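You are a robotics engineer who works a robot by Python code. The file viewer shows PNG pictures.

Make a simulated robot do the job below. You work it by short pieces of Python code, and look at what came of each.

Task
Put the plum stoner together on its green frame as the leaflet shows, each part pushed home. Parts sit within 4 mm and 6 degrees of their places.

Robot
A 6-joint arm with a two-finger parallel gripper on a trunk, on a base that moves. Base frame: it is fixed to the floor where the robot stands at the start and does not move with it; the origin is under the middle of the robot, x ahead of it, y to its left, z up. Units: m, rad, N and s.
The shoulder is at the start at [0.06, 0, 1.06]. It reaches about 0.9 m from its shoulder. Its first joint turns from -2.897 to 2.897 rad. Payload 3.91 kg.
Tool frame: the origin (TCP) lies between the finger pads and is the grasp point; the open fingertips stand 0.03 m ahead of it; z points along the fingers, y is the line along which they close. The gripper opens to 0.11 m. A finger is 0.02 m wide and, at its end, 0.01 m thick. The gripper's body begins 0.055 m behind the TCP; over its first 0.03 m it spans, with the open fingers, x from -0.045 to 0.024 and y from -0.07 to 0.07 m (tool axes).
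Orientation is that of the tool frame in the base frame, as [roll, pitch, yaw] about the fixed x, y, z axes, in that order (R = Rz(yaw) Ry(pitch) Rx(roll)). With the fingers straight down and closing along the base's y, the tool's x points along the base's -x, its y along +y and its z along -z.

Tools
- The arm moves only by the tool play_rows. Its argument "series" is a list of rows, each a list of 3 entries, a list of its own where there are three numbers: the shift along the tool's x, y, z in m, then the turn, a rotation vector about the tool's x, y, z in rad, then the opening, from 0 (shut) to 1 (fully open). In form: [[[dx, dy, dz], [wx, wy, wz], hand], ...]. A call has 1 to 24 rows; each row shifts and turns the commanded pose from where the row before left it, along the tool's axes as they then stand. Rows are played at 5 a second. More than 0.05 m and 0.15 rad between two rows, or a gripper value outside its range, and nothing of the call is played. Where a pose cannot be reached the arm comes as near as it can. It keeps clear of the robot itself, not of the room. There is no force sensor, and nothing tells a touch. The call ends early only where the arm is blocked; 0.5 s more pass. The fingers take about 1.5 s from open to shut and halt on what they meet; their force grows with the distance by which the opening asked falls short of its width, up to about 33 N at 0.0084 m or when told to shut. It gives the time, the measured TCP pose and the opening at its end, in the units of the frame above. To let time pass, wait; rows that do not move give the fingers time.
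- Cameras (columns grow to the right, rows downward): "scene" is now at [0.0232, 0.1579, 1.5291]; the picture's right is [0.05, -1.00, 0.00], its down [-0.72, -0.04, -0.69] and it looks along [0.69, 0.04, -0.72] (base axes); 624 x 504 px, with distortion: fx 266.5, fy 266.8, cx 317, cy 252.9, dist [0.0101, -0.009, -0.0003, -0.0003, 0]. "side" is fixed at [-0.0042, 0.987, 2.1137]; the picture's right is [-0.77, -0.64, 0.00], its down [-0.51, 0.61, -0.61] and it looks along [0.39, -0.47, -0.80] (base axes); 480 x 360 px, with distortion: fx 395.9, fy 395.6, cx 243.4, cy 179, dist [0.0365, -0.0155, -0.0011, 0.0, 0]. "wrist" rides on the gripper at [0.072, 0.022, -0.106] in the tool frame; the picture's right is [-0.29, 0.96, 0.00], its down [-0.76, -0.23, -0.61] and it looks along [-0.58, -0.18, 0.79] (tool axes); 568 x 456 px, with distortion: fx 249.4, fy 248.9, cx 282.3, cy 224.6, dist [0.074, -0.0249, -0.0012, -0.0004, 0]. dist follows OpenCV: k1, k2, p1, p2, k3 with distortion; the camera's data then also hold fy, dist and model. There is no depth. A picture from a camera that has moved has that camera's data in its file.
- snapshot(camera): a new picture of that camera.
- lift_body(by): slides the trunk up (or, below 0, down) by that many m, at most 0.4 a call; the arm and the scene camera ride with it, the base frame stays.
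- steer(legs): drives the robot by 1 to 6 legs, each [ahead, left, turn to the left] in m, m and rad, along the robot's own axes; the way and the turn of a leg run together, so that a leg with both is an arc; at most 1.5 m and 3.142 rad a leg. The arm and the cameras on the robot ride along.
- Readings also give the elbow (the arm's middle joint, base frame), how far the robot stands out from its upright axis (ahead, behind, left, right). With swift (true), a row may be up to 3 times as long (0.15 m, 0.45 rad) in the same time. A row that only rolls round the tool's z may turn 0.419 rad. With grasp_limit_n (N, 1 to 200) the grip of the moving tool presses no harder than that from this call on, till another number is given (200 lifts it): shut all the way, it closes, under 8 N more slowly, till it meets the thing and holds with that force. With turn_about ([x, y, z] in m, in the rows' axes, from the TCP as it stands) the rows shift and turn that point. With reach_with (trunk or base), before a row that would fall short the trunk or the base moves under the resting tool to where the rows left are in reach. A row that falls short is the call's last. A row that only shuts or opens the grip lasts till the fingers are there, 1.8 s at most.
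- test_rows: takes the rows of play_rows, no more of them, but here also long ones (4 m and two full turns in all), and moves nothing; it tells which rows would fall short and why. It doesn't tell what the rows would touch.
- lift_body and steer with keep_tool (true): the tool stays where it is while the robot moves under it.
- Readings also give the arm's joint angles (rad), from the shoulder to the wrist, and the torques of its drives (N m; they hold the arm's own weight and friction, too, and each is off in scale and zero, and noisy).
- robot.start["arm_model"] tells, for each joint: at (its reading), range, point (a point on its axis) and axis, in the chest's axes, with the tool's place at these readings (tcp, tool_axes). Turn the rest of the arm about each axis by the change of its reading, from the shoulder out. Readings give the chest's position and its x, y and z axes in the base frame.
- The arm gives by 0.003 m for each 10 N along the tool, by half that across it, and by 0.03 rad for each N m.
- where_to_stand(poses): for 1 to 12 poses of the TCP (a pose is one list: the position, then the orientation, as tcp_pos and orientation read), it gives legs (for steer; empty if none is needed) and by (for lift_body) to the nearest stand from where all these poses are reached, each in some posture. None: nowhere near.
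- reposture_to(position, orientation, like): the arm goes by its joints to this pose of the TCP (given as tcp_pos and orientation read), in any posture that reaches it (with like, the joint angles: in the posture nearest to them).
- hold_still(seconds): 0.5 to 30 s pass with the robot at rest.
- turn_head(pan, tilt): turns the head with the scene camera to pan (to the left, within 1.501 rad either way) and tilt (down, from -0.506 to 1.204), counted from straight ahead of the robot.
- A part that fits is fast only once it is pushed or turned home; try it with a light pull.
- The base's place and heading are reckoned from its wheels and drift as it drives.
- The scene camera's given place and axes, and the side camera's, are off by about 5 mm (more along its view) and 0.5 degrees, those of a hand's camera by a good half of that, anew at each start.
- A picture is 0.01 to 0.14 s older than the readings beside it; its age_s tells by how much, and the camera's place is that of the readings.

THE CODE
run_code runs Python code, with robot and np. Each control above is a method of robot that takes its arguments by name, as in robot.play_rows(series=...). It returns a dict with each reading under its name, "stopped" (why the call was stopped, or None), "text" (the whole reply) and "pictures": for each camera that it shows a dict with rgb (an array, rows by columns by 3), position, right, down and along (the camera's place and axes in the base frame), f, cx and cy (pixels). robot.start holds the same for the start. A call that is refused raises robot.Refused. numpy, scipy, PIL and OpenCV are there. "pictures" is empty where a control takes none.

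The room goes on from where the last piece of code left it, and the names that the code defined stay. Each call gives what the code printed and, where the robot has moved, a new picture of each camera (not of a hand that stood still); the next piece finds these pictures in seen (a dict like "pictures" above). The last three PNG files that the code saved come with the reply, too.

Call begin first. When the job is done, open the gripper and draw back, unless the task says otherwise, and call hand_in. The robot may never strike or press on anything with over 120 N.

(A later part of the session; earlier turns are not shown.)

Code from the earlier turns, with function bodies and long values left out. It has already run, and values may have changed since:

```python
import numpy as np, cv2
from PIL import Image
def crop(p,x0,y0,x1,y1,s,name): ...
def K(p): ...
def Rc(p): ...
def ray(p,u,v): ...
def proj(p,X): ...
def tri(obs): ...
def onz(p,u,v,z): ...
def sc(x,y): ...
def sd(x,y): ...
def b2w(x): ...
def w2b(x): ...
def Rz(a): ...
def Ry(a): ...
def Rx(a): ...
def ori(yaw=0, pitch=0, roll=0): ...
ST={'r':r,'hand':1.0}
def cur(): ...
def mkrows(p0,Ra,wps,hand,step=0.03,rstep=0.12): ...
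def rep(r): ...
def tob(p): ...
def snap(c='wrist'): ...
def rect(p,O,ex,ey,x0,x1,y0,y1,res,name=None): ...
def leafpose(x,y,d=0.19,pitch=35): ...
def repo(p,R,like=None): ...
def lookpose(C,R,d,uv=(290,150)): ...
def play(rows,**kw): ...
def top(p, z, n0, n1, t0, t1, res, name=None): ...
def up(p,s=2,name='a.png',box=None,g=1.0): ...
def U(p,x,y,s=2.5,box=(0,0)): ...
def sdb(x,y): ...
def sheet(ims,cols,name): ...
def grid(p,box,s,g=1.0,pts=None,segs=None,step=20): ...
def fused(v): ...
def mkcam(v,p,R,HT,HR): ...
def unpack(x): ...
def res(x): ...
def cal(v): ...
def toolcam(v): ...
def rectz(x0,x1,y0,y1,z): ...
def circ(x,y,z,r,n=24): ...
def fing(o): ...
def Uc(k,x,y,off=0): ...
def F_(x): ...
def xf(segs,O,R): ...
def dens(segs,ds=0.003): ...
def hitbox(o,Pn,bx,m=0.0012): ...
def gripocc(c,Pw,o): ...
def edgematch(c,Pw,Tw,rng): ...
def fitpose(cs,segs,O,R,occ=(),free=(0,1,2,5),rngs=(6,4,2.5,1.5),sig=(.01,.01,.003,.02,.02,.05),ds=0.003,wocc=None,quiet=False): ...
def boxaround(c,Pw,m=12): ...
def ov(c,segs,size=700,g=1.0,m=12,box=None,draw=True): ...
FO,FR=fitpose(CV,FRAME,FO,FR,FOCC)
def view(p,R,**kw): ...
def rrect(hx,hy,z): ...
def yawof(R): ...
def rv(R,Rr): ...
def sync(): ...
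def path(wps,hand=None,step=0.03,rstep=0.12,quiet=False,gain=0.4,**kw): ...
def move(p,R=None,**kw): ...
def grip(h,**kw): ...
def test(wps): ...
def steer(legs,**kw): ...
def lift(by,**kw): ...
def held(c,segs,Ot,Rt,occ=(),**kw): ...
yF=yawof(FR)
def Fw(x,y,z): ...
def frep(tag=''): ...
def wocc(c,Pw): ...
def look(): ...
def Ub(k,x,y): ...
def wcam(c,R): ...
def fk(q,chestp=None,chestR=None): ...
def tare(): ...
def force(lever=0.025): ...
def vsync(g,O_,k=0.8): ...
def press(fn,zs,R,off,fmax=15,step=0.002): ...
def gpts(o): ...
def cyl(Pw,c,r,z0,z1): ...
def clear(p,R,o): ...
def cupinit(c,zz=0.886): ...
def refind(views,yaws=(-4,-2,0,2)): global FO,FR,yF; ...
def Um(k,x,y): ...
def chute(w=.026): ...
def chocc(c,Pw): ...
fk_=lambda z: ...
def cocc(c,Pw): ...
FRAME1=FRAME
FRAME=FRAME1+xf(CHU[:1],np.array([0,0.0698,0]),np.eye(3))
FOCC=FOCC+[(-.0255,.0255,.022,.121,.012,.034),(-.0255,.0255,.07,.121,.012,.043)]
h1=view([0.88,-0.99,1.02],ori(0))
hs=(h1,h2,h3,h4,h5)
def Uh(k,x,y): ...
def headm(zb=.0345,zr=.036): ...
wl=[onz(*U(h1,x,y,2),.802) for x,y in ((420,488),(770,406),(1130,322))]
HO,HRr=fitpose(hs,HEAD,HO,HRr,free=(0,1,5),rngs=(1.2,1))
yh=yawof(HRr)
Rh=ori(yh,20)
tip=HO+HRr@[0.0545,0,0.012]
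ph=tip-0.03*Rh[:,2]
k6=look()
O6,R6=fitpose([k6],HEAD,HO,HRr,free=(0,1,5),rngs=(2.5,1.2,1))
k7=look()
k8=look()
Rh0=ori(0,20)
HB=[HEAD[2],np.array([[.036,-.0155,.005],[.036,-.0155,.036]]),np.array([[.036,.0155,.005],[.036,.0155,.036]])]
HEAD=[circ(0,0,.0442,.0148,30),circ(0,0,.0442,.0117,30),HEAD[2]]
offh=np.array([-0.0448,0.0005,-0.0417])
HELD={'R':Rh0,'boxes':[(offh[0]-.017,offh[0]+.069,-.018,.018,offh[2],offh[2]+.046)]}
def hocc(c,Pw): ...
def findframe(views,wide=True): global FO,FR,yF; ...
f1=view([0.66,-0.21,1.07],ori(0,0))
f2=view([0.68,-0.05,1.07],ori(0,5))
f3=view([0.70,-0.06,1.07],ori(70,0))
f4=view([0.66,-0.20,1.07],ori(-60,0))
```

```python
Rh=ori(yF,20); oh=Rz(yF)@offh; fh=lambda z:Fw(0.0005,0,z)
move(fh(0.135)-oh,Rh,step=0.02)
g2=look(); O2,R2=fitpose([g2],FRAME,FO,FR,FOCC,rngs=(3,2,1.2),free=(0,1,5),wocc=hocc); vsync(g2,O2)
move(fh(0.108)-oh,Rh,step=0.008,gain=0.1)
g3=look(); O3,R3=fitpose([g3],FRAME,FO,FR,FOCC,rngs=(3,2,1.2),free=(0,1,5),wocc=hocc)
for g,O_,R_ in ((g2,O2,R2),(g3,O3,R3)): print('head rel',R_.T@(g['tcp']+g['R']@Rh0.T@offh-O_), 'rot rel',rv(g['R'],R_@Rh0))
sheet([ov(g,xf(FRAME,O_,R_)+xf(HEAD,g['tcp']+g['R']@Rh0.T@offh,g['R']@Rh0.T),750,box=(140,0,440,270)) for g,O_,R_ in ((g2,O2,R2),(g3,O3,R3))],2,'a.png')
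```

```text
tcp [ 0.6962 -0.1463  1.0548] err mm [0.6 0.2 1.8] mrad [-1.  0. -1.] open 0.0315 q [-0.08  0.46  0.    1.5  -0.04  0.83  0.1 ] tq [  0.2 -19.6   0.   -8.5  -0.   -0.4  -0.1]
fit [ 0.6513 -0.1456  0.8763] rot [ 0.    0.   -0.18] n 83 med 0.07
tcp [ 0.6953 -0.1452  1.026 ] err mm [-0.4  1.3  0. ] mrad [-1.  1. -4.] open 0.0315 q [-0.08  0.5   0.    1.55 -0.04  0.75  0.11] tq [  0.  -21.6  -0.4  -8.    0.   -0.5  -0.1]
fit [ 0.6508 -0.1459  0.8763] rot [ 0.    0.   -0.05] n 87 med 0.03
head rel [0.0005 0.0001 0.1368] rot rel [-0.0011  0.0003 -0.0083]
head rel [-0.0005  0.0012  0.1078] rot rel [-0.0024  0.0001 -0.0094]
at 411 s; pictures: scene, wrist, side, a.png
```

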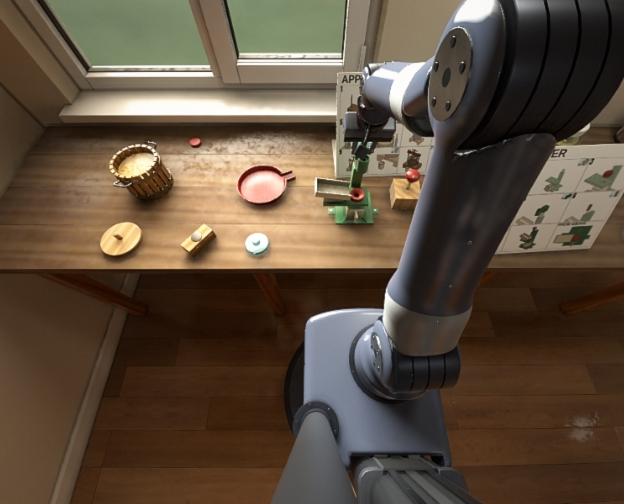

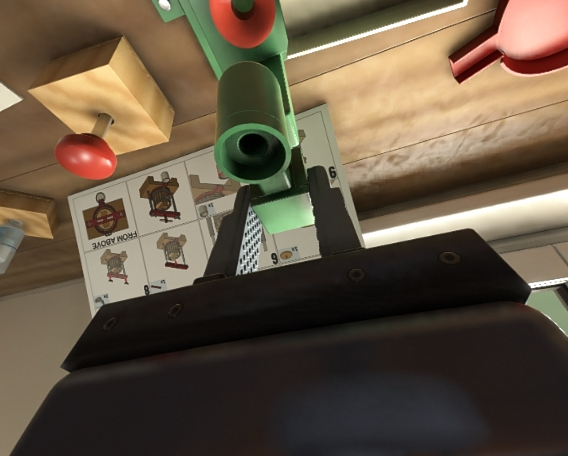

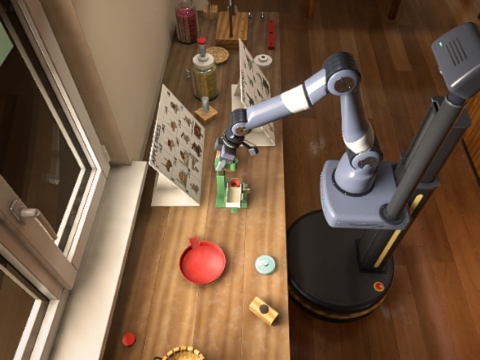

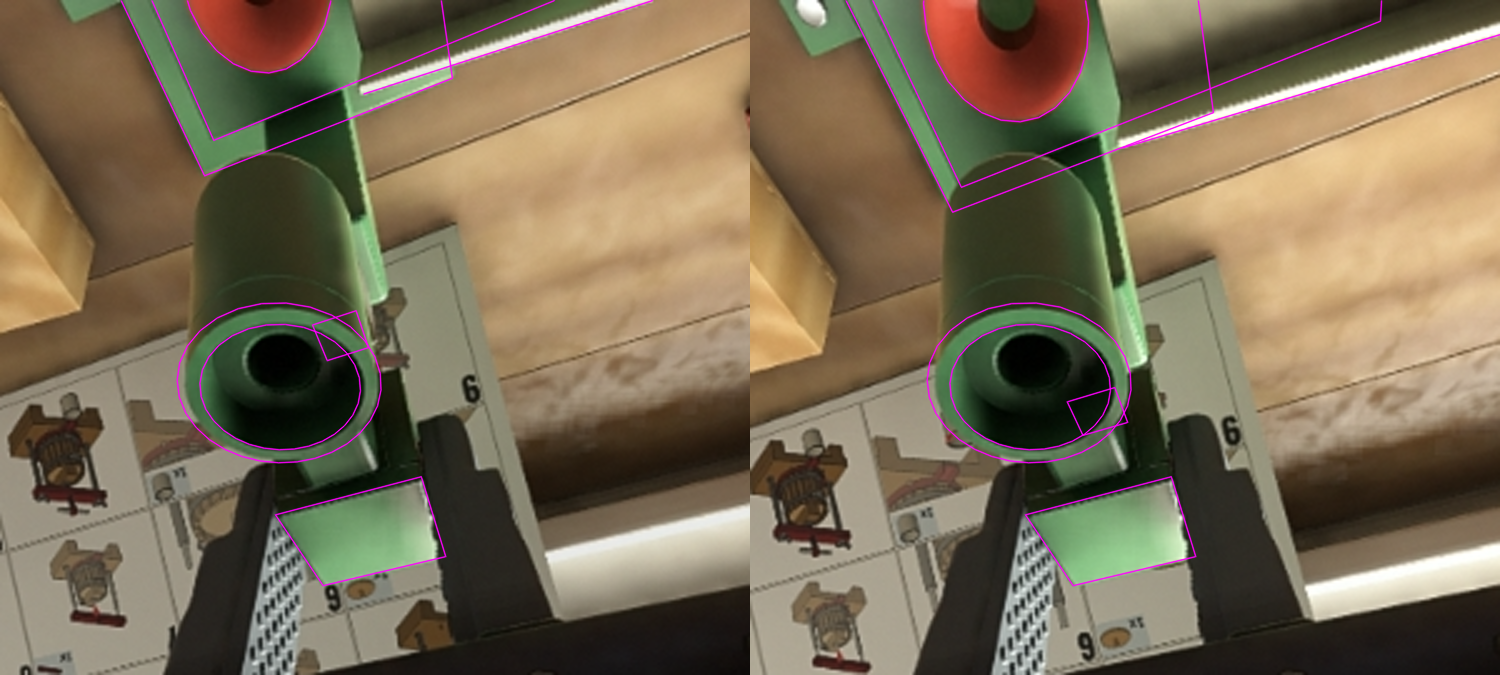

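```python
vsync(g3,O3,0.7); Rh=ori(yF+0.3,20)
move(fh(0.104)-oh,Rh,step=0.004,gain=0); tare()
press(fh,[.100,.097,.094,.090,.086,.082,.078,.075,.073,.071,.069,.067],Rh,oh,fmax=11,step=0.002)
```

```text
tcp [ 0.6953 -0.1464  1.0214] err mm [-0.3  0.1 -0.6] mrad [ -1.   1. -10.] open 0.0315 q [-0.08  0.5   0.    1.55 -0.04  0.74  0.11] tq [  0.7 -21.7   0.4  -7.4   0.1  -0.5  -0.1]
cmd 100.0 at [  2.1  -0.3 100.9] F [-2.6  0.5 10.6] open 0.0315
cmd 97.0 at [  2.   -0.2 100.9] F [-3.6 -1.2 15.8] open 0.0315
at 413 s; pictures: scene, wrist, side
```

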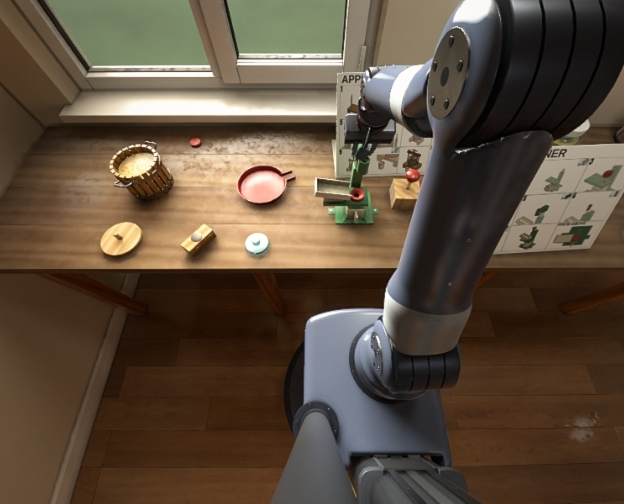

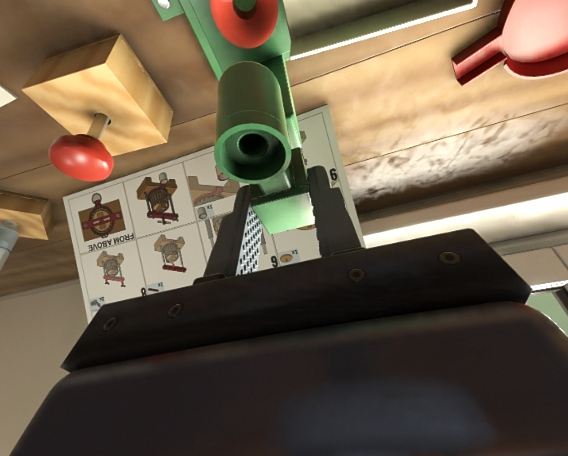

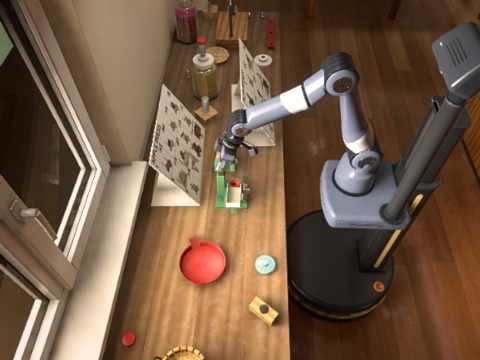

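```python
g4=look(); O4,R4=fitpose([g4],FRAME,FO,FR,FOCC,rngs=(3,2,1.2),free=(0,1,5),wocc=hocc)
move(fh(0.105)-oh,Rh,step=0.003,gain=0)
g5=look(); O5,R5=fitpose([g5],FRAME,FO,FR,FOCC,rngs=(3,2,1.2),free=(0,1,5),wocc=hocc)
for g,O_,R_ in ((g4,O4,R4),(g5,O5,R5)): print('block rel',R_.T@(g['tcp']+g['R']@Rh0.T@(offh+[.0515,0,0])-O_), 'rot rel',rv(g['R'],R_@Rh0))
POST=[rectz(.0367,.0675,-.0153,.0153,.076),np.array([[.0367,.0153,0],[.0367,.0153,.076]]),np.array([[.0675,.0153,0],[.0675,.0153,.076]])]
HX=[rectz(.036,.067,-.0155,.0155,.003),circ(0,0,.003,.0142,30)]
bx=(205,40,345,250)
sheet([ov(g,xf(POST,O_,R_)+xf(HEAD+HX,g['tcp']+g['R']@Rh0.T@offh,g['R']@Rh0.T),1000,1.6,box=bx,draw=d) for g,O_,R_,d in ((g5,O5,R5,True),(g5,O5,R5,False))],2,'a.png')
d1=snap('side'); s1=snap('scene')
sheet([ov(d1,xf(POST,FO,FR),600,1.3,m=25,draw=False),ov(s1,xf(POST,FO,FR),600,1.3,m=25,draw=False)],2,'b.png')
```

```text
fit [ 0.6507 -0.1451  0.8763] rot [ 0.    0.   -0.13] n 89 med 0.15
tcp [ 0.6967 -0.1455  1.0225] err mm [ 1.1  1.  -0.5] mrad [-1.  1. -2.] open 0.0315 q [-0.08  0.5   0.    1.55 -0.04  0.74  0.09] tq [  0.5 -20.7  -0.1  -7.9   0.1  -0.4  -0.1]
fit [ 0.6509 -0.1446  0.8763] rot [ 0.    0.   -0.14] n 88 med 0.11
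block rel [ 0.0532 -0.0013  0.1007] rot rel [-0.0012 -0.0052 -0.0005]
block rel [ 0.0525 -0.0007  0.1042] rot rel [-0.0022  0.0009 -0.0003]
at 415 s; pictures: scene, wrist, side, a.png, b.png
```

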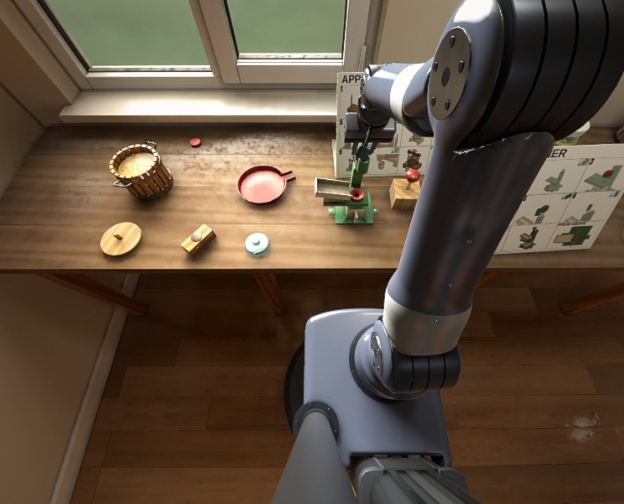

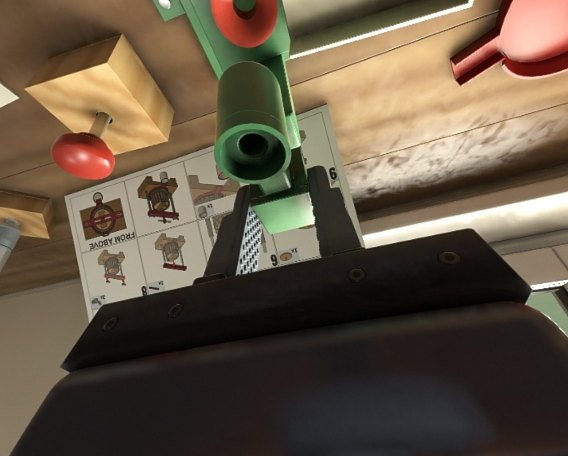

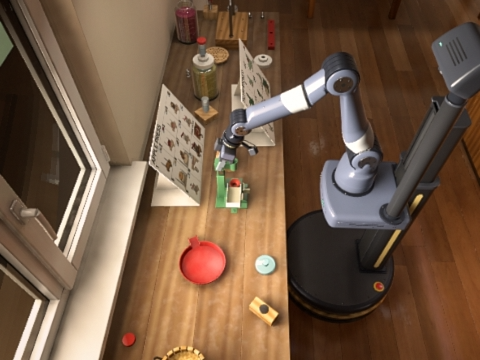

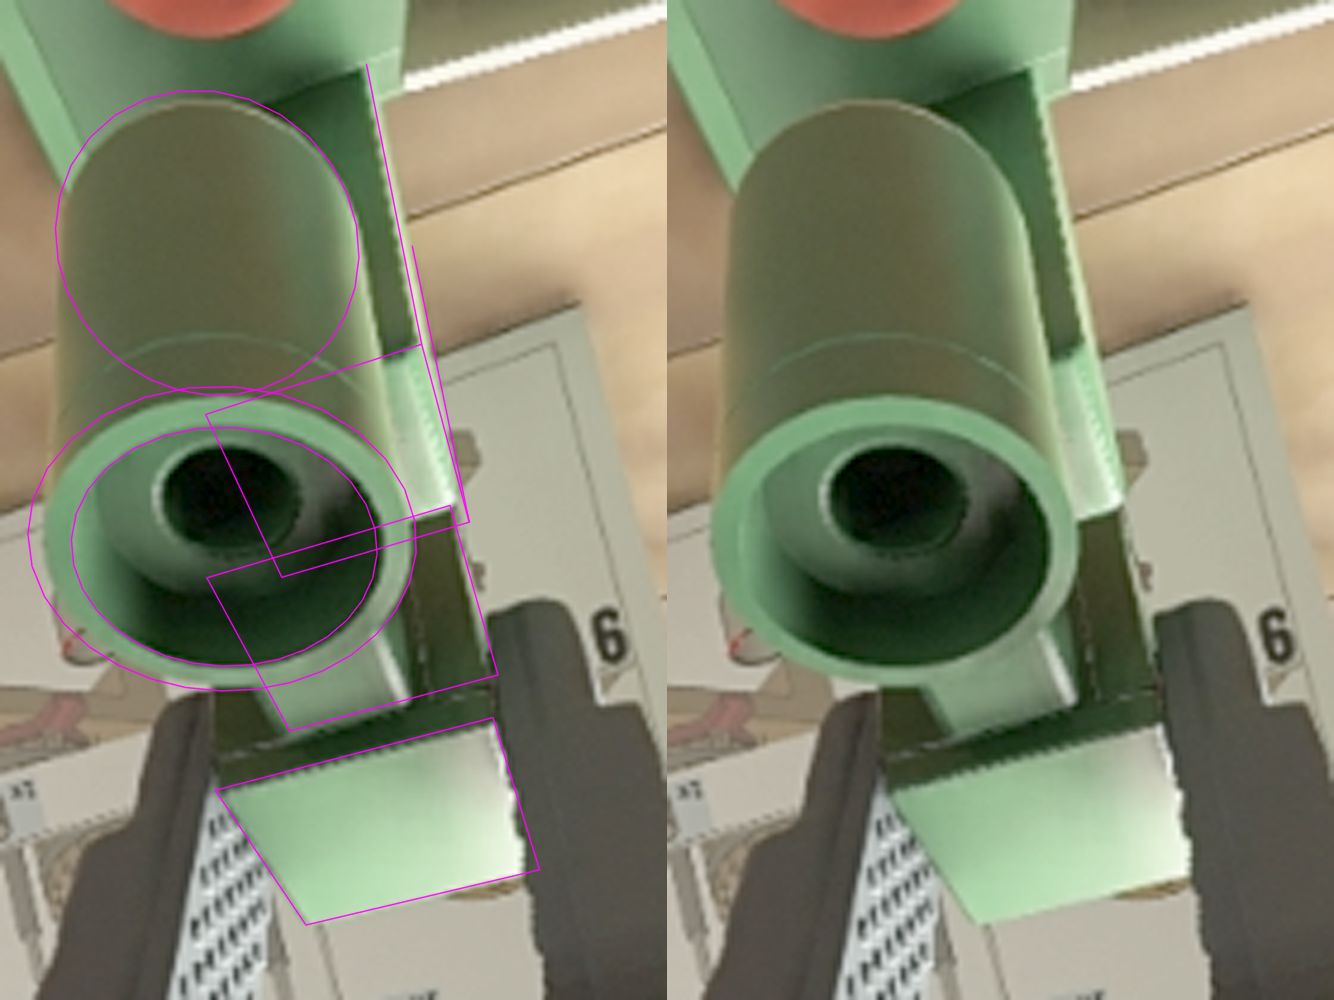

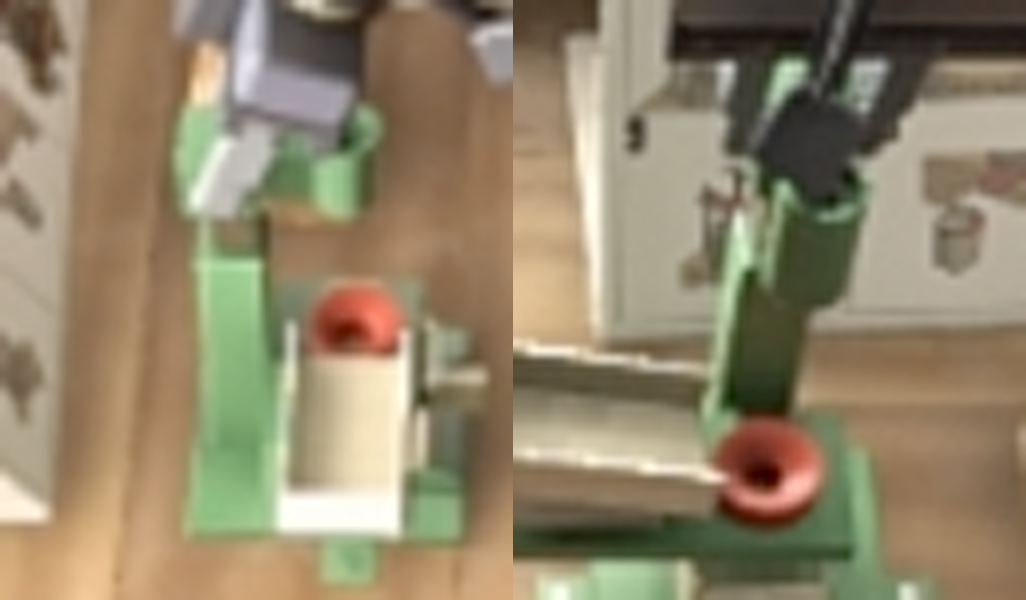

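```python
dxy=np.array([-0.0010,0.0012])
fh=lambda z:Fw(0.0005+dxy[0],dxy[1],z)
move(fh(0.104)-oh,Rh,step=0.003,gain=0); tare()
press(fh,[.102,.1005,.099,.0975,.096,.093,.090],Rh,oh,fmax=7,step=0.0015)
```

```text
tcp [ 0.6966 -0.1458  1.02  ] err mm [ 2.  -0.5 -2. ] mrad [-2.  1. -1.] open 0.0315 q [-0.08  0.5   0.    1.55 -0.04  0.74  0.1 ] tq [ -0.2 -20.8  -0.3  -7.5  -0.   -0.5  -0.1]
cmd 102.0 at [  0.7   1.1 100.5] F [ 0.3  0.2 -0.6] open 0.0315
cmd 100.5 at [  1.    1.  100.2] F [-0.9  0.7  0.4] open 0.0315
cmd 99.0 at [ 0.2  1.5 99.1] F [-1.1  0.3  1.6] open 0.0315
cmd 97.5 at [-0.   1.7 98.7] F [-3.8 -0.7  5.4] open 0.0315
cmd 96.0 at [ 0.7  1.1 97.7] F [-2.8  0.5  3.8] open 0.0315
cmd 93.0 at [-1.2  0.2 91.9] F [-1.6  0.4 -0.4] open 0.0315
cmd 90.0 at [-1.4  0.6 90.2] F [-3.9  0.9  2.8] open 0.0315
at 419 s; pictures: scene, wrist, side
```

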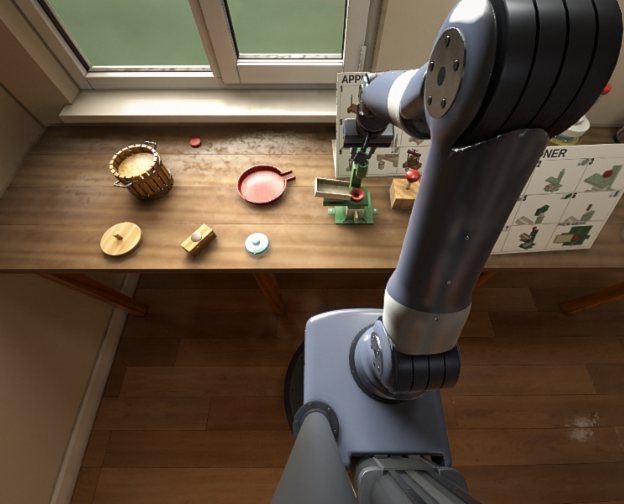

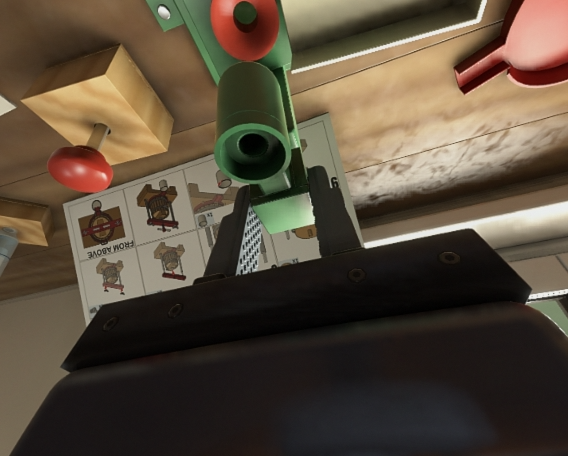

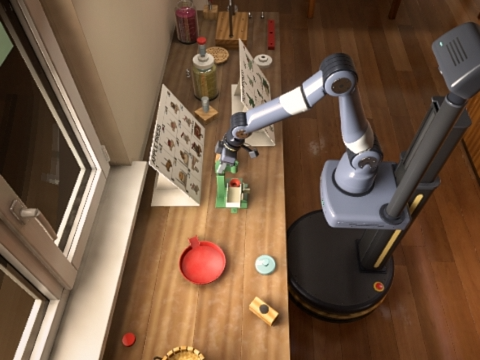

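```python
dxy=np.array([-0.0027,0.0012])
press(fh,[.090,.086,.082,.079,.077,.075,.073,.071,.069,.067],Rh,oh,fmax=13,step=0.002)
```

```text
cmd 90.0 at [-1.8  1.3 90.7] F [-0.2  1.2  1.4] open 0.0315
cmd 86.0 at [-2.3  0.4 86. ] F [0.5 1.6 4.5] open 0.0315
cmd 82.0 at [-1.7  1.4 82.8] F [ 1.  -0.4  5.7] open 0.0315
cmd 79.0 at [-1.9  1.  81.9] F [-1.2 -0.6 14.5] open 0.0315
at 422 s; pictures: scene, wrist, side
```

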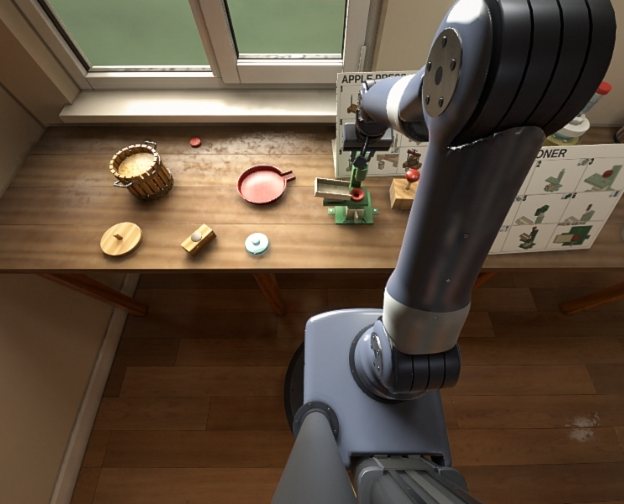

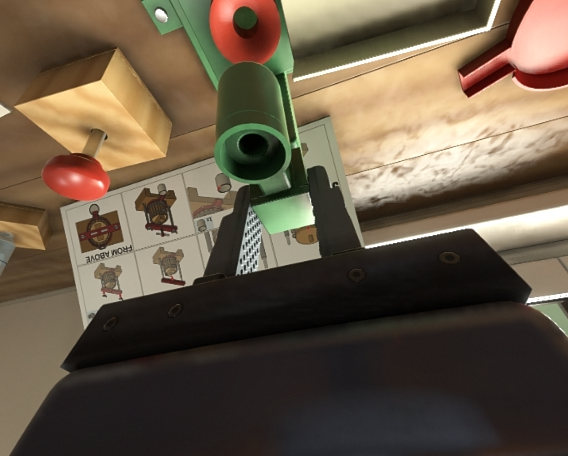

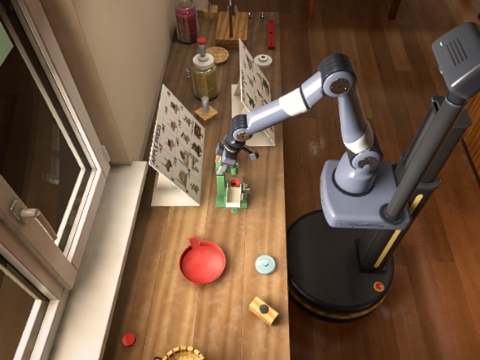

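```python
g5=look(); O5,R5=fitpose([g5],FRAME,FO,FR,FOCC,rngs=(3,2,1.2),free=(0,1,5),wocc=hocc)
print('block rel',R5.T@(g5['tcp']+g5['R']@Rh0.T@(offh+[.0515,0,0])-O5), 'rot rel',rv(g5['R'],R5@Rh0), ST['r']['joint torques'],ST['tq0'])
bx=(205,40,345,250)
sheet([ov(g5,xf(POST,O5,R5)+xf(HEAD+HX,g5['tcp']+g5['R']@Rh0.T@offh,g5['R']@Rh0.T),1000,1.6,box=bx,draw=d) for d in (True,False)],2,'a.png')
d1=snap('side'); s1=snap('scene')
sheet([ov(d1,xf(POST,FO,FR),600,1.3,m=25,draw=False),ov(s1,xf(POST,FO,FR),600,1.3,m=25,draw=False)],2,'b.png')
# 6-dof refit of the head as it stood on the bench
HM=[circ(0,0,.043,.014,30),circ(0,0,.043,.0115,30),rectz(.036,.067,-.0155,.0155,.0362)]
for zz in (.041,.043,.045):
    HM=[circ(0,0,zz,.014,30),circ(0,0,zz,.0115,30),rectz(.0365,.0675,-.0155,.0155,.0362)]
    _=fitpose(list(hs)+[k6],HM,HO,HRr,free=(0,1,2,3,4,5),rngs=(2,1.2,1),sig=(.01,.01,.01,.2,.2,.1))
```

```text
fit [ 0.6505 -0.1451  0.8763] rot [ 0.    0.   -0.23] n 77 med 0.13
block rel [0.05   0.0003 0.0815] rot rel [-0.0038 -0.0059  0.0002] [-0.22, -14.45, -0.28, -3.22, 0.23, 0.47, -0.07] [ -0.19 -20.8   -0.28  -7.47  -0.01  -0.5   -0.08]
fit [ 0.9351 -0.9979  0.8008] rot [  0.92   1.39 -32.7 ] n 570 med 0.28
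fit [ 0.9354 -0.999   0.7993] rot [ -0.05   0.07 -32.57] n 575 med 0.27
fit [ 0.9356 -0.9988  0.7992] rot [  0.16  -0.19 -32.74] n 578 med 0.27
at 423 s; pictures: scene, wrist, side, a.png, b.png
```

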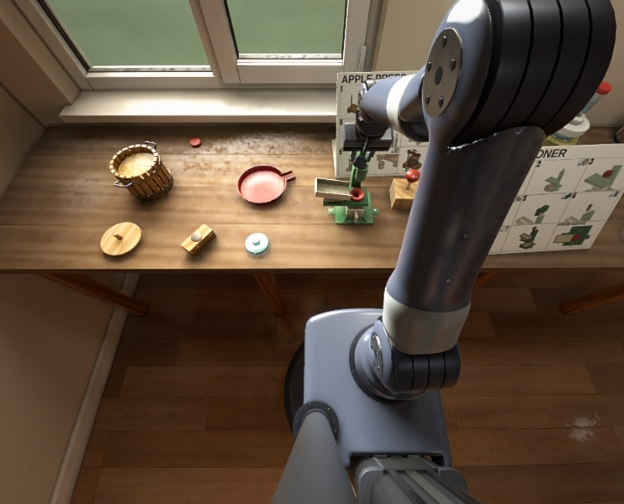

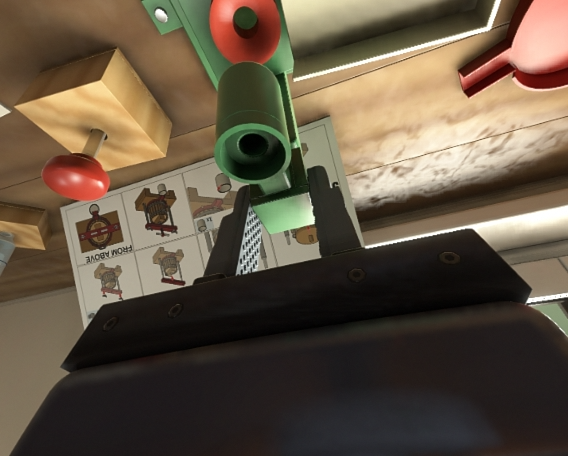

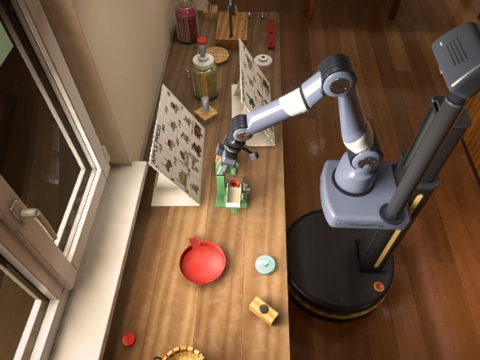

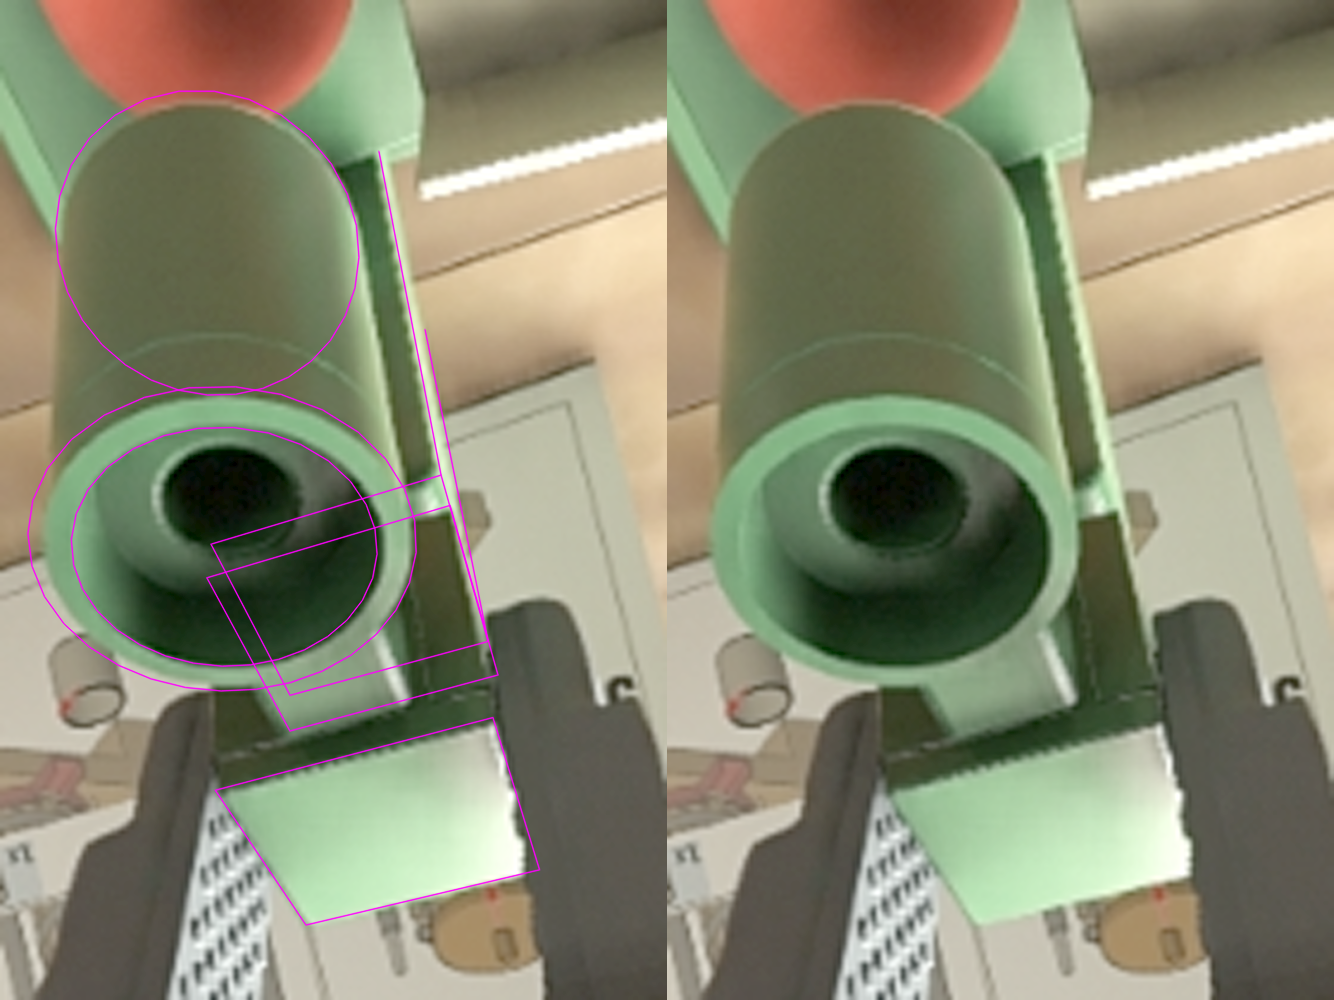

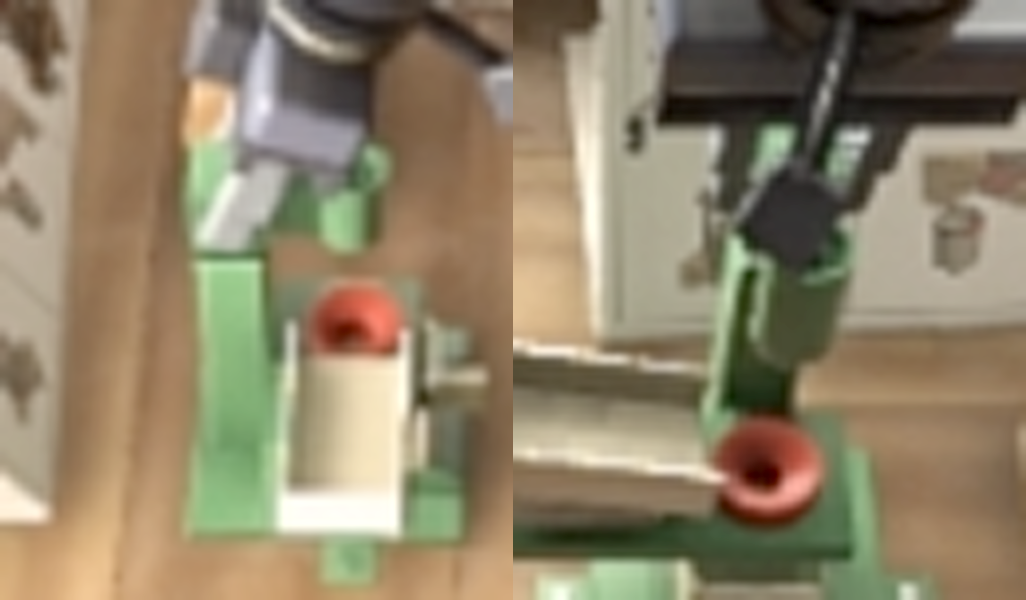

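```python
press(fh,[.0825],Rh,oh)
grip(0.5)
g6=look()
move(fh(0.13)-oh,Rh,step=0.01)
HELD['boxes']=[]
f1=view(Fw(0.01,0,0.20),ori(0,0),hand=1.0)
f2=view(Fw(0.03,-0.06,0.16),ori(90,15))
f3=view(Fw(0.03,0.06,0.16),ori(-90,15))
bb=[Fw(a_,b,c) for a_ in (-.02,.07) for b in(-.02,.02) for c in (.06,.13)]
sheet([ov(g6,[],700,1.5,box=(205,40,345,250),draw=False)]+[ov(c,[np.array(bb)],700,1.4,m=5,draw=False) for c in (f1,f2,f3)],2,'a.png')
```

```text
cmd 82.5 at [-1.8  1.1 81.9] F [ 2.8 -0.6  3. ] open 0.0315
opening 0.0549
tcp [ 0.693  -0.1443  1.0452] err mm [ 0.1  0.9 -2.8] mrad [ 5. -4.  1.] open 0.0549 q [-0.08  0.46  0.    1.53 -0.03  0.8   0.09] tq [  0.3 -18.8  -0.2  -7.8   0.1  -0.3  -0.1]
tcp [ 0.6598 -0.1468  1.0753] err mm [-0.6 -1.  -1. ] mrad [-3. -2. -3.] open 0.11 q [-0.07  0.5   0.    1.33  0.    1.31  0.07] tq [  0.2 -20.   -0.2  -7.9   0.   -0.   -0.1]
tcp [ 0.6804 -0.2056  1.0354] err mm [ 0.5  0.3 -0.9] mrad [3. 4. 1.] open 0.11 q [ 0.16  0.62  0.    1.29  0.27  1.29 -1.83] tq [  0.2 -23.   -0.1  -7.5   0.2   0.1  -0.1]
NOTE ['out of reach, approached as far as the arm can: row 14 (row 14: joint 6 at its end (1 is at the shoulder); short by 0.002 m and 0.105 rad)']
tcp [ 0.6814 -0.147   1.036 ] err mm [  0.7 -61.1  -0.3] mrad [  -13.    -3. -1652.] open 0.11 q [-0.06  0.75  0.    1.09  0.03  1.57 -3.01] tq [  0.  -25.2  -0.2  -7.2   0.1   0.2  -0. ]
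at 435 s; pictures: scene, wrist, side, a.png
```

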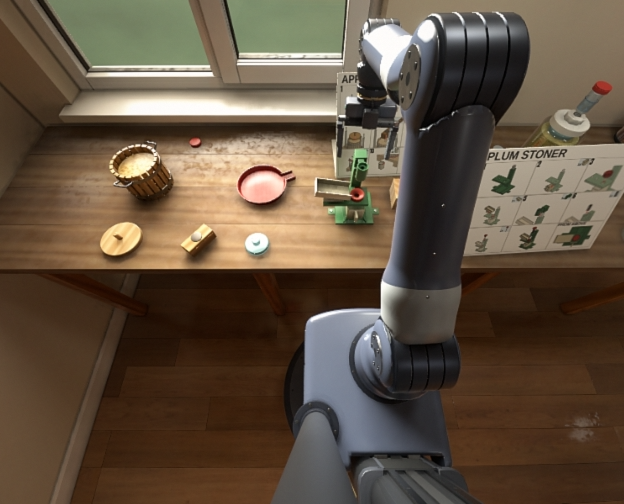

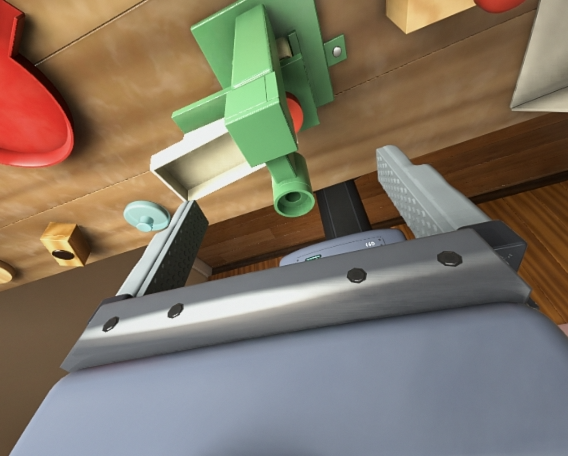

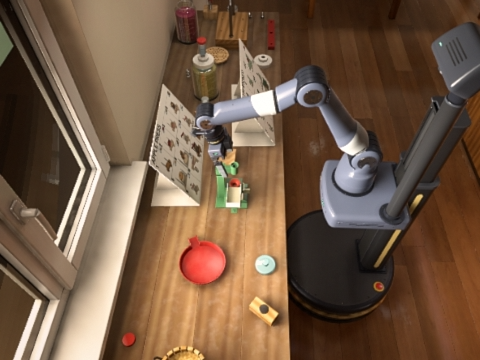

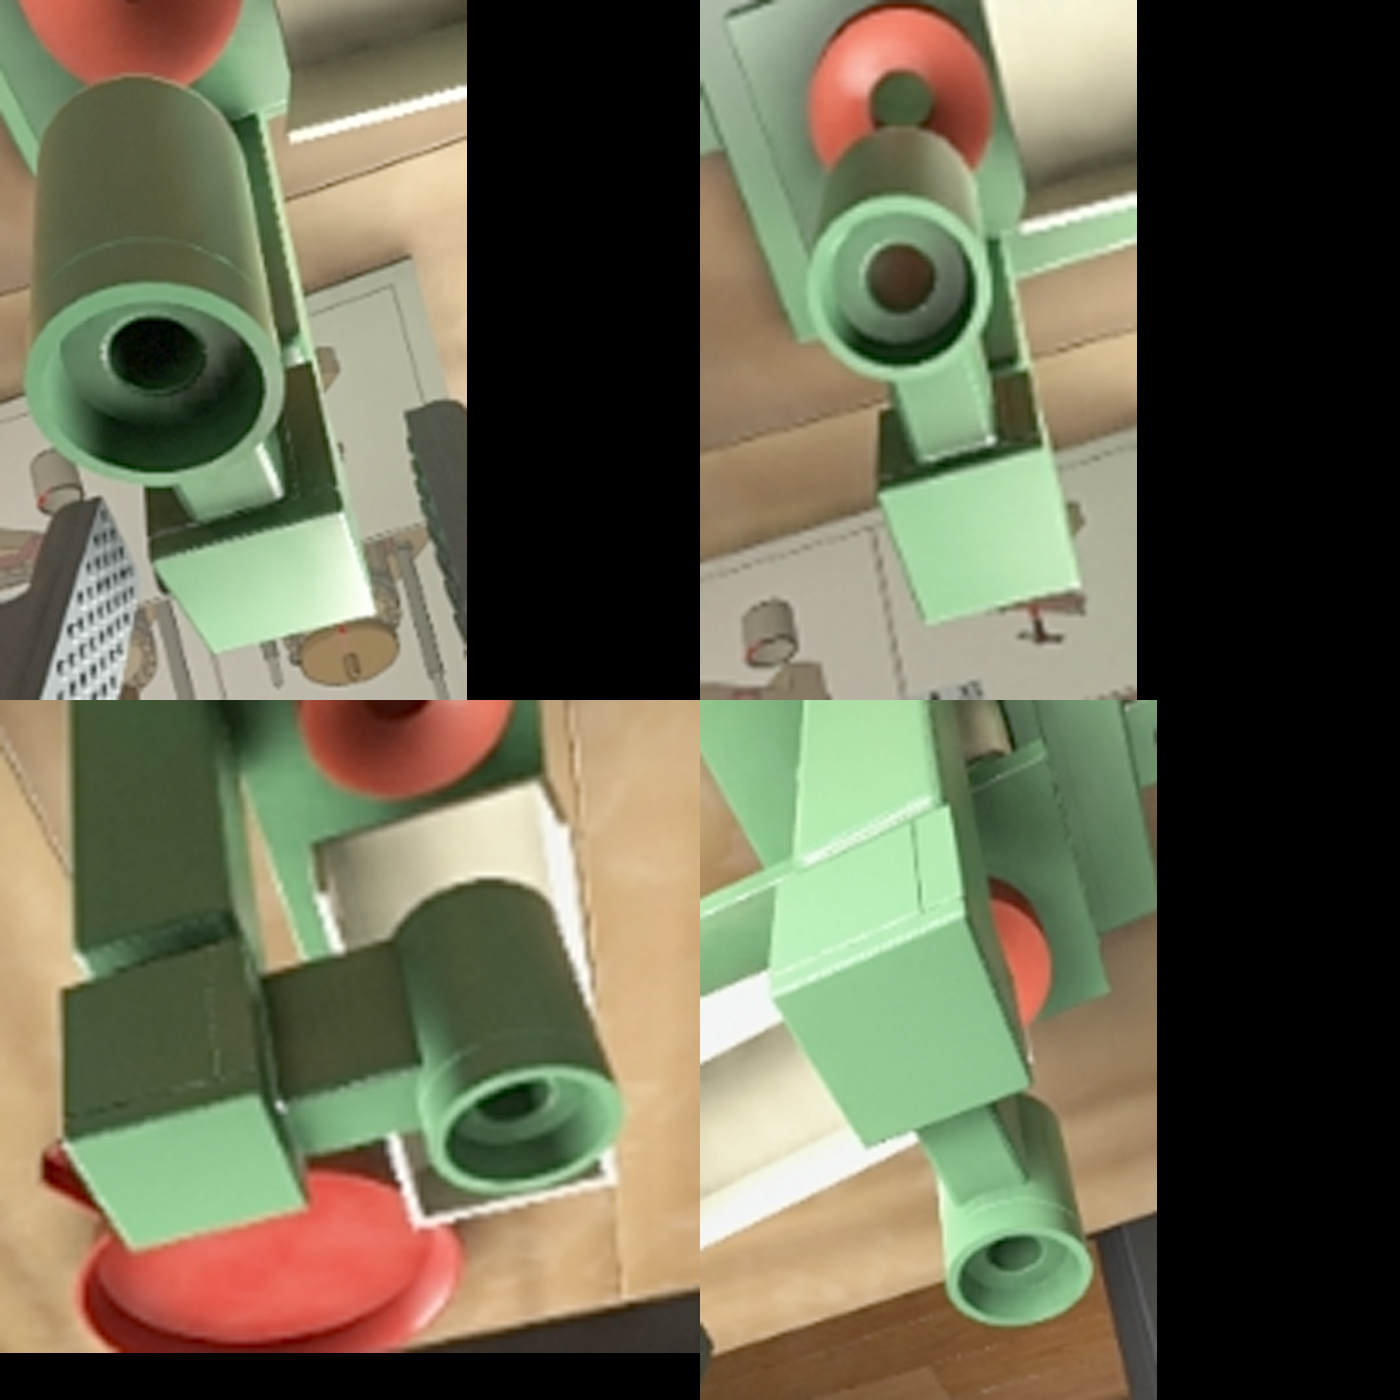

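```python
p,R=ST['cmd']
move(p+[0,0,0.04],R)
path([(p+[0,0,0.04],ori(90)),(Fw(0.01,0,0.2),ori(0))])
f4=view(Fw(0.03,0.06,0.18),ori(-90,15))
fs=[f1,f2,f3,f4]
HM=[circ(0,0,.0435,.014,30),circ(0,0,.0435,.0115,30),rectz(.0365,.0675,-.0155,.0155,.0362)]
HOCC=[(.0365,.0675,-.0155,.0155,.003,.0362),(-.01,.01,-.01,.01,0,.036)]
O_,R_=fitpose(fs,FRAME1[:3],FO,FR,FOCC,rngs=(3,2,1.2))
Oh,Rh_=fitpose(fs,HM,Fw(-0.001,0,.082),FR,free=(0,1,2,3,4,5),rngs=(4,3,2,1.2,1),sig=(.01,.01,.01,.2,.2,.1))
print(FR.T@(Oh-FO),FR.T@(Oh-O_))
sheet([ov(c,xf(HM+[rectz(.0365,.0675,-.0155,.0155,.003),circ(0,0,.003,.014,30)],Oh,Rh_)+xf(POST[:1],FO,FR),700,1.4,m=15) for c in fs],2,'a.png')
```

```text
tcp [ 0.6792 -0.1457  1.0772] err mm [-2.2  1.3  1.2] mrad [ 1. -2. -2.] open 0.11 q [-0.06  0.7   0.    1.03  0.03  1.67 -3.01] tq [  0.5 -24.4   0.   -7.8   0.    0.3  -0.1]
tcp [ 0.6607 -0.1456  1.0773] err mm [0.4 0.2 1. ] mrad [-2. -4. -1.] open 0.11 q [-0.08  0.51  0.    1.32 -0.    1.31  0.07] tq [  0.1 -20.    0.1  -8.    0.1   0.   -0.1]
tcp [ 0.681  -0.0839  1.0556] err mm [ 0.3  2.  -0.7] mrad [-3. -3.  2.] open 0.11 q [-0.3   0.64  0.    1.21 -0.26  1.38  1.92] tq [  0.5 -24.   -0.3  -7.4  -0.1   0.   -0.1]
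fit [ 0.6501 -0.1459  0.8766] rot [ 0.    0.   -0.02] n 710 med 0.26
fit [ 0.6505 -0.1451  0.9565] rot [ 0.63 -0.78 -0.53] n 395 med 0.27
[0.0001 0.0006 0.0802] [0.0003 0.0007 0.0799]
at 446 s; pictures: scene, wrist, side, a.png
```

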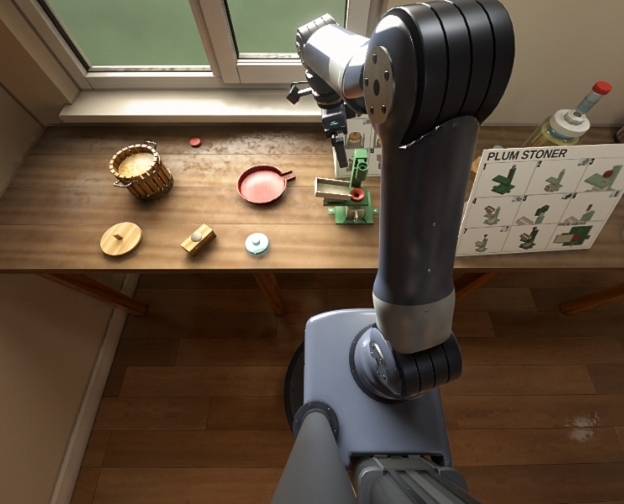

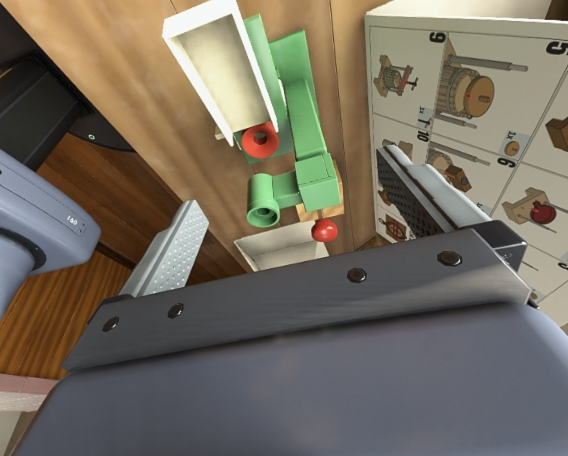

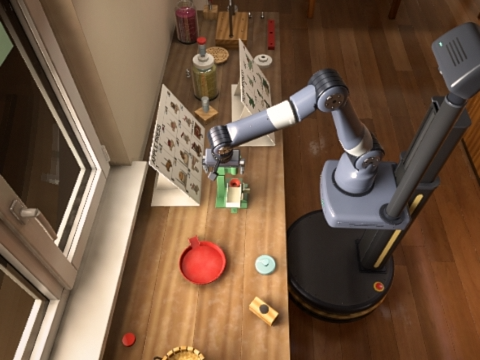

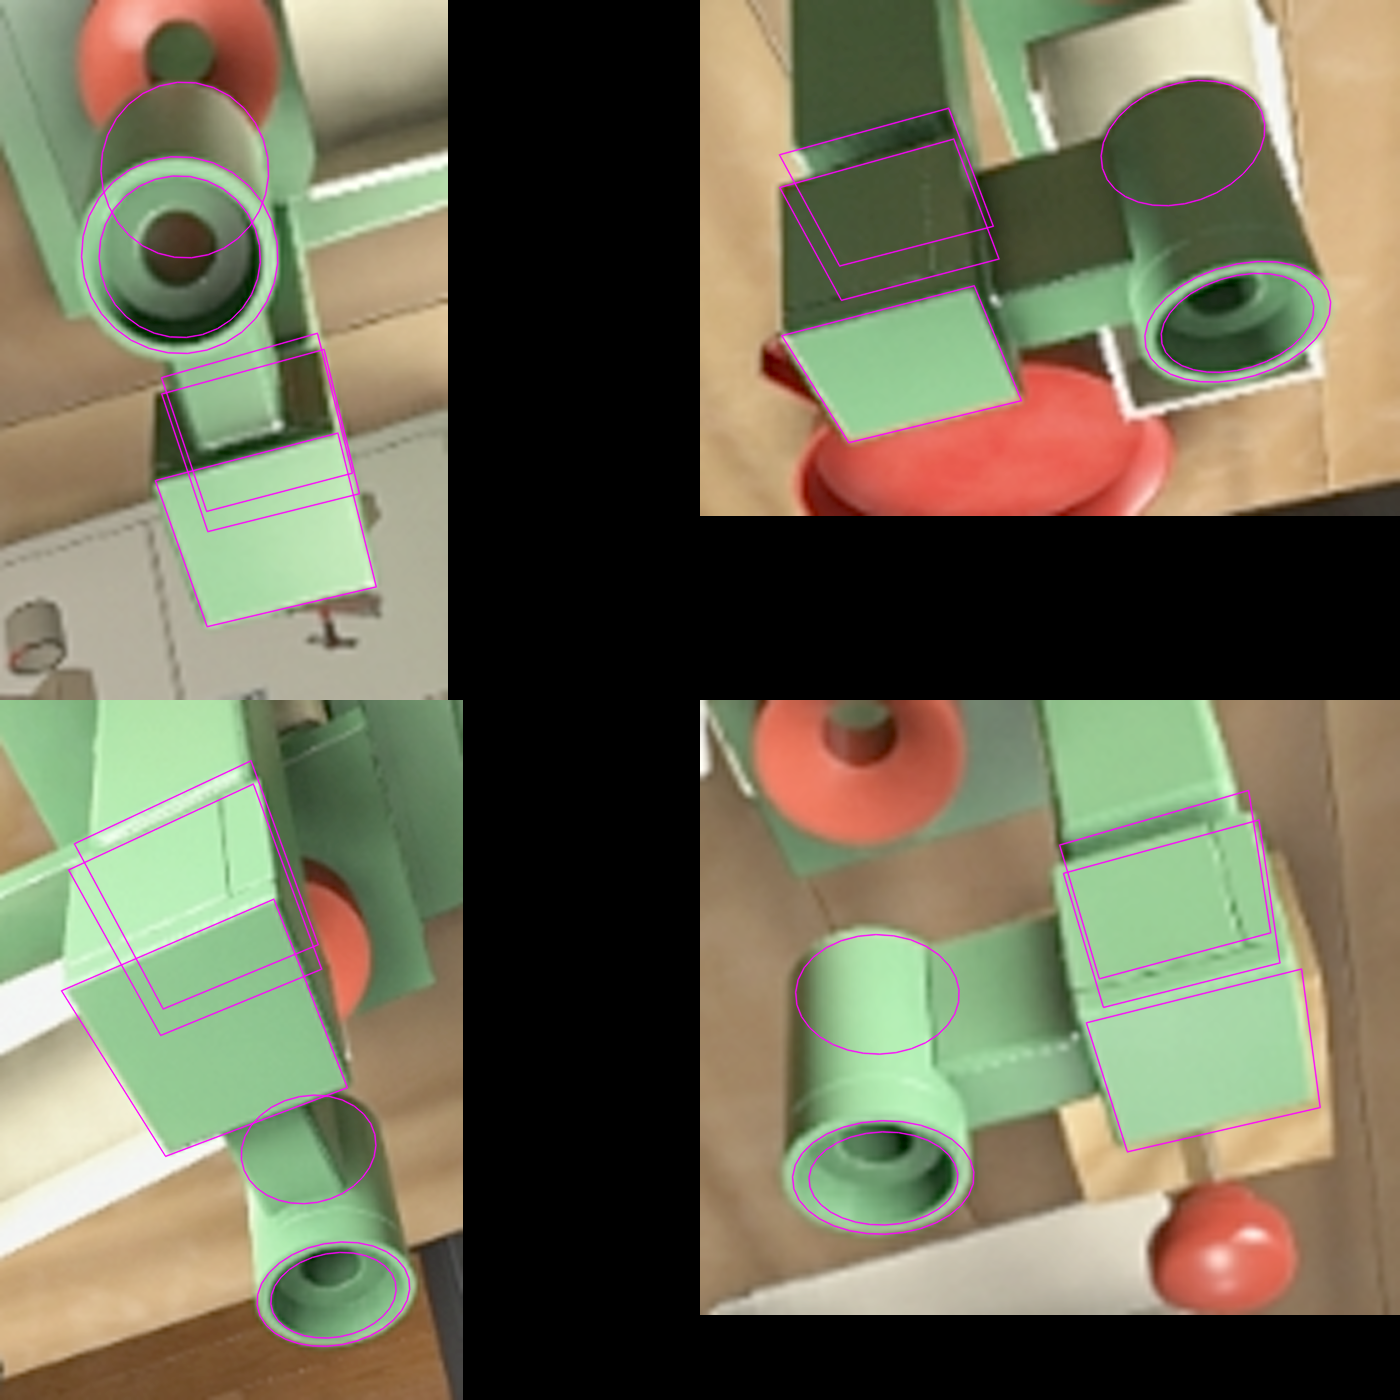

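```python
Rv=ori(yF); op=np.array([0,0,-0.03-0.0362]); fp=lambda z:Fw(0.052,0.0003,z)
move(fp(0.11)-op,Rv,hand=0.0)
grip(0,grasp_limit_n=30)
move(fp(0.086)-op,Rv,step=0.006); tare()
press(fp,[.082,.080,.078,.076,.074,.072,.070,.068,.066,.064],Rv,op,fmax=40,step=0.002)
```

```text
tcp [ 0.7025 -0.1446  1.0521] err mm [ 0.1  1.2 -0.4] mrad [ 4. -2. -2.] open 0.0001 q [-0.07  0.64  0.    1.2   0.    1.31  0.07] tq [  0.1 -24.   -0.   -7.4   0.1  -0.   -0. ]
opening 0.0001
tcp [ 0.7016 -0.1471  1.0296] err mm [-0.7 -1.4  1.1] mrad [ 3. -2. -3.] open 0.0001 q [-0.07  0.66  0.    1.23  0.    1.25  0.07] tq [  0.  -23.8  -0.2  -7.4   0.   -0.   -0. ]
cmd 82.0 at [51.8  0.2 79.8] F [ 0.1 -0.1  0.1] open 0.0001
cmd 80.0 at [52.7  0.1 79.8] F [-0.2 -1.   4.1] open 0.0001
cmd 78.0 at [52.7  0.1 79.8] F [-0.9 -0.9  8.2] open 0.0001
cmd 76.0 at [52.7  0.1 79.5] F [-0.5 -1.2 12. ] open 0.0001
cmd 74.0 at [52.2  1.  78.5] F [-1.4 -1.3 15.5] open 0.0001
cmd 72.0 at [52.2  1.7 77.1] F [-1.  -1.  11.2] open 0.0001
cmd 70.0 at [52.9  0.1 74.2] F [-0.5 -1.3 12. ] open 0.0001
cmd 68.0 at [52.8 -0.7 72.1] F [-0.  -1.2 10.9] open 0.0001
cmd 66.0 at [52.7 -0.7 72. ] F [ 1.9 -1.  13.3] open 0.0001
cmd 64.0 at [52.8 -0.7 72. ] F [-1.3 -1.2 23.7] open 0.0001
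at 457 s; pictures: scene, wrist, side
```

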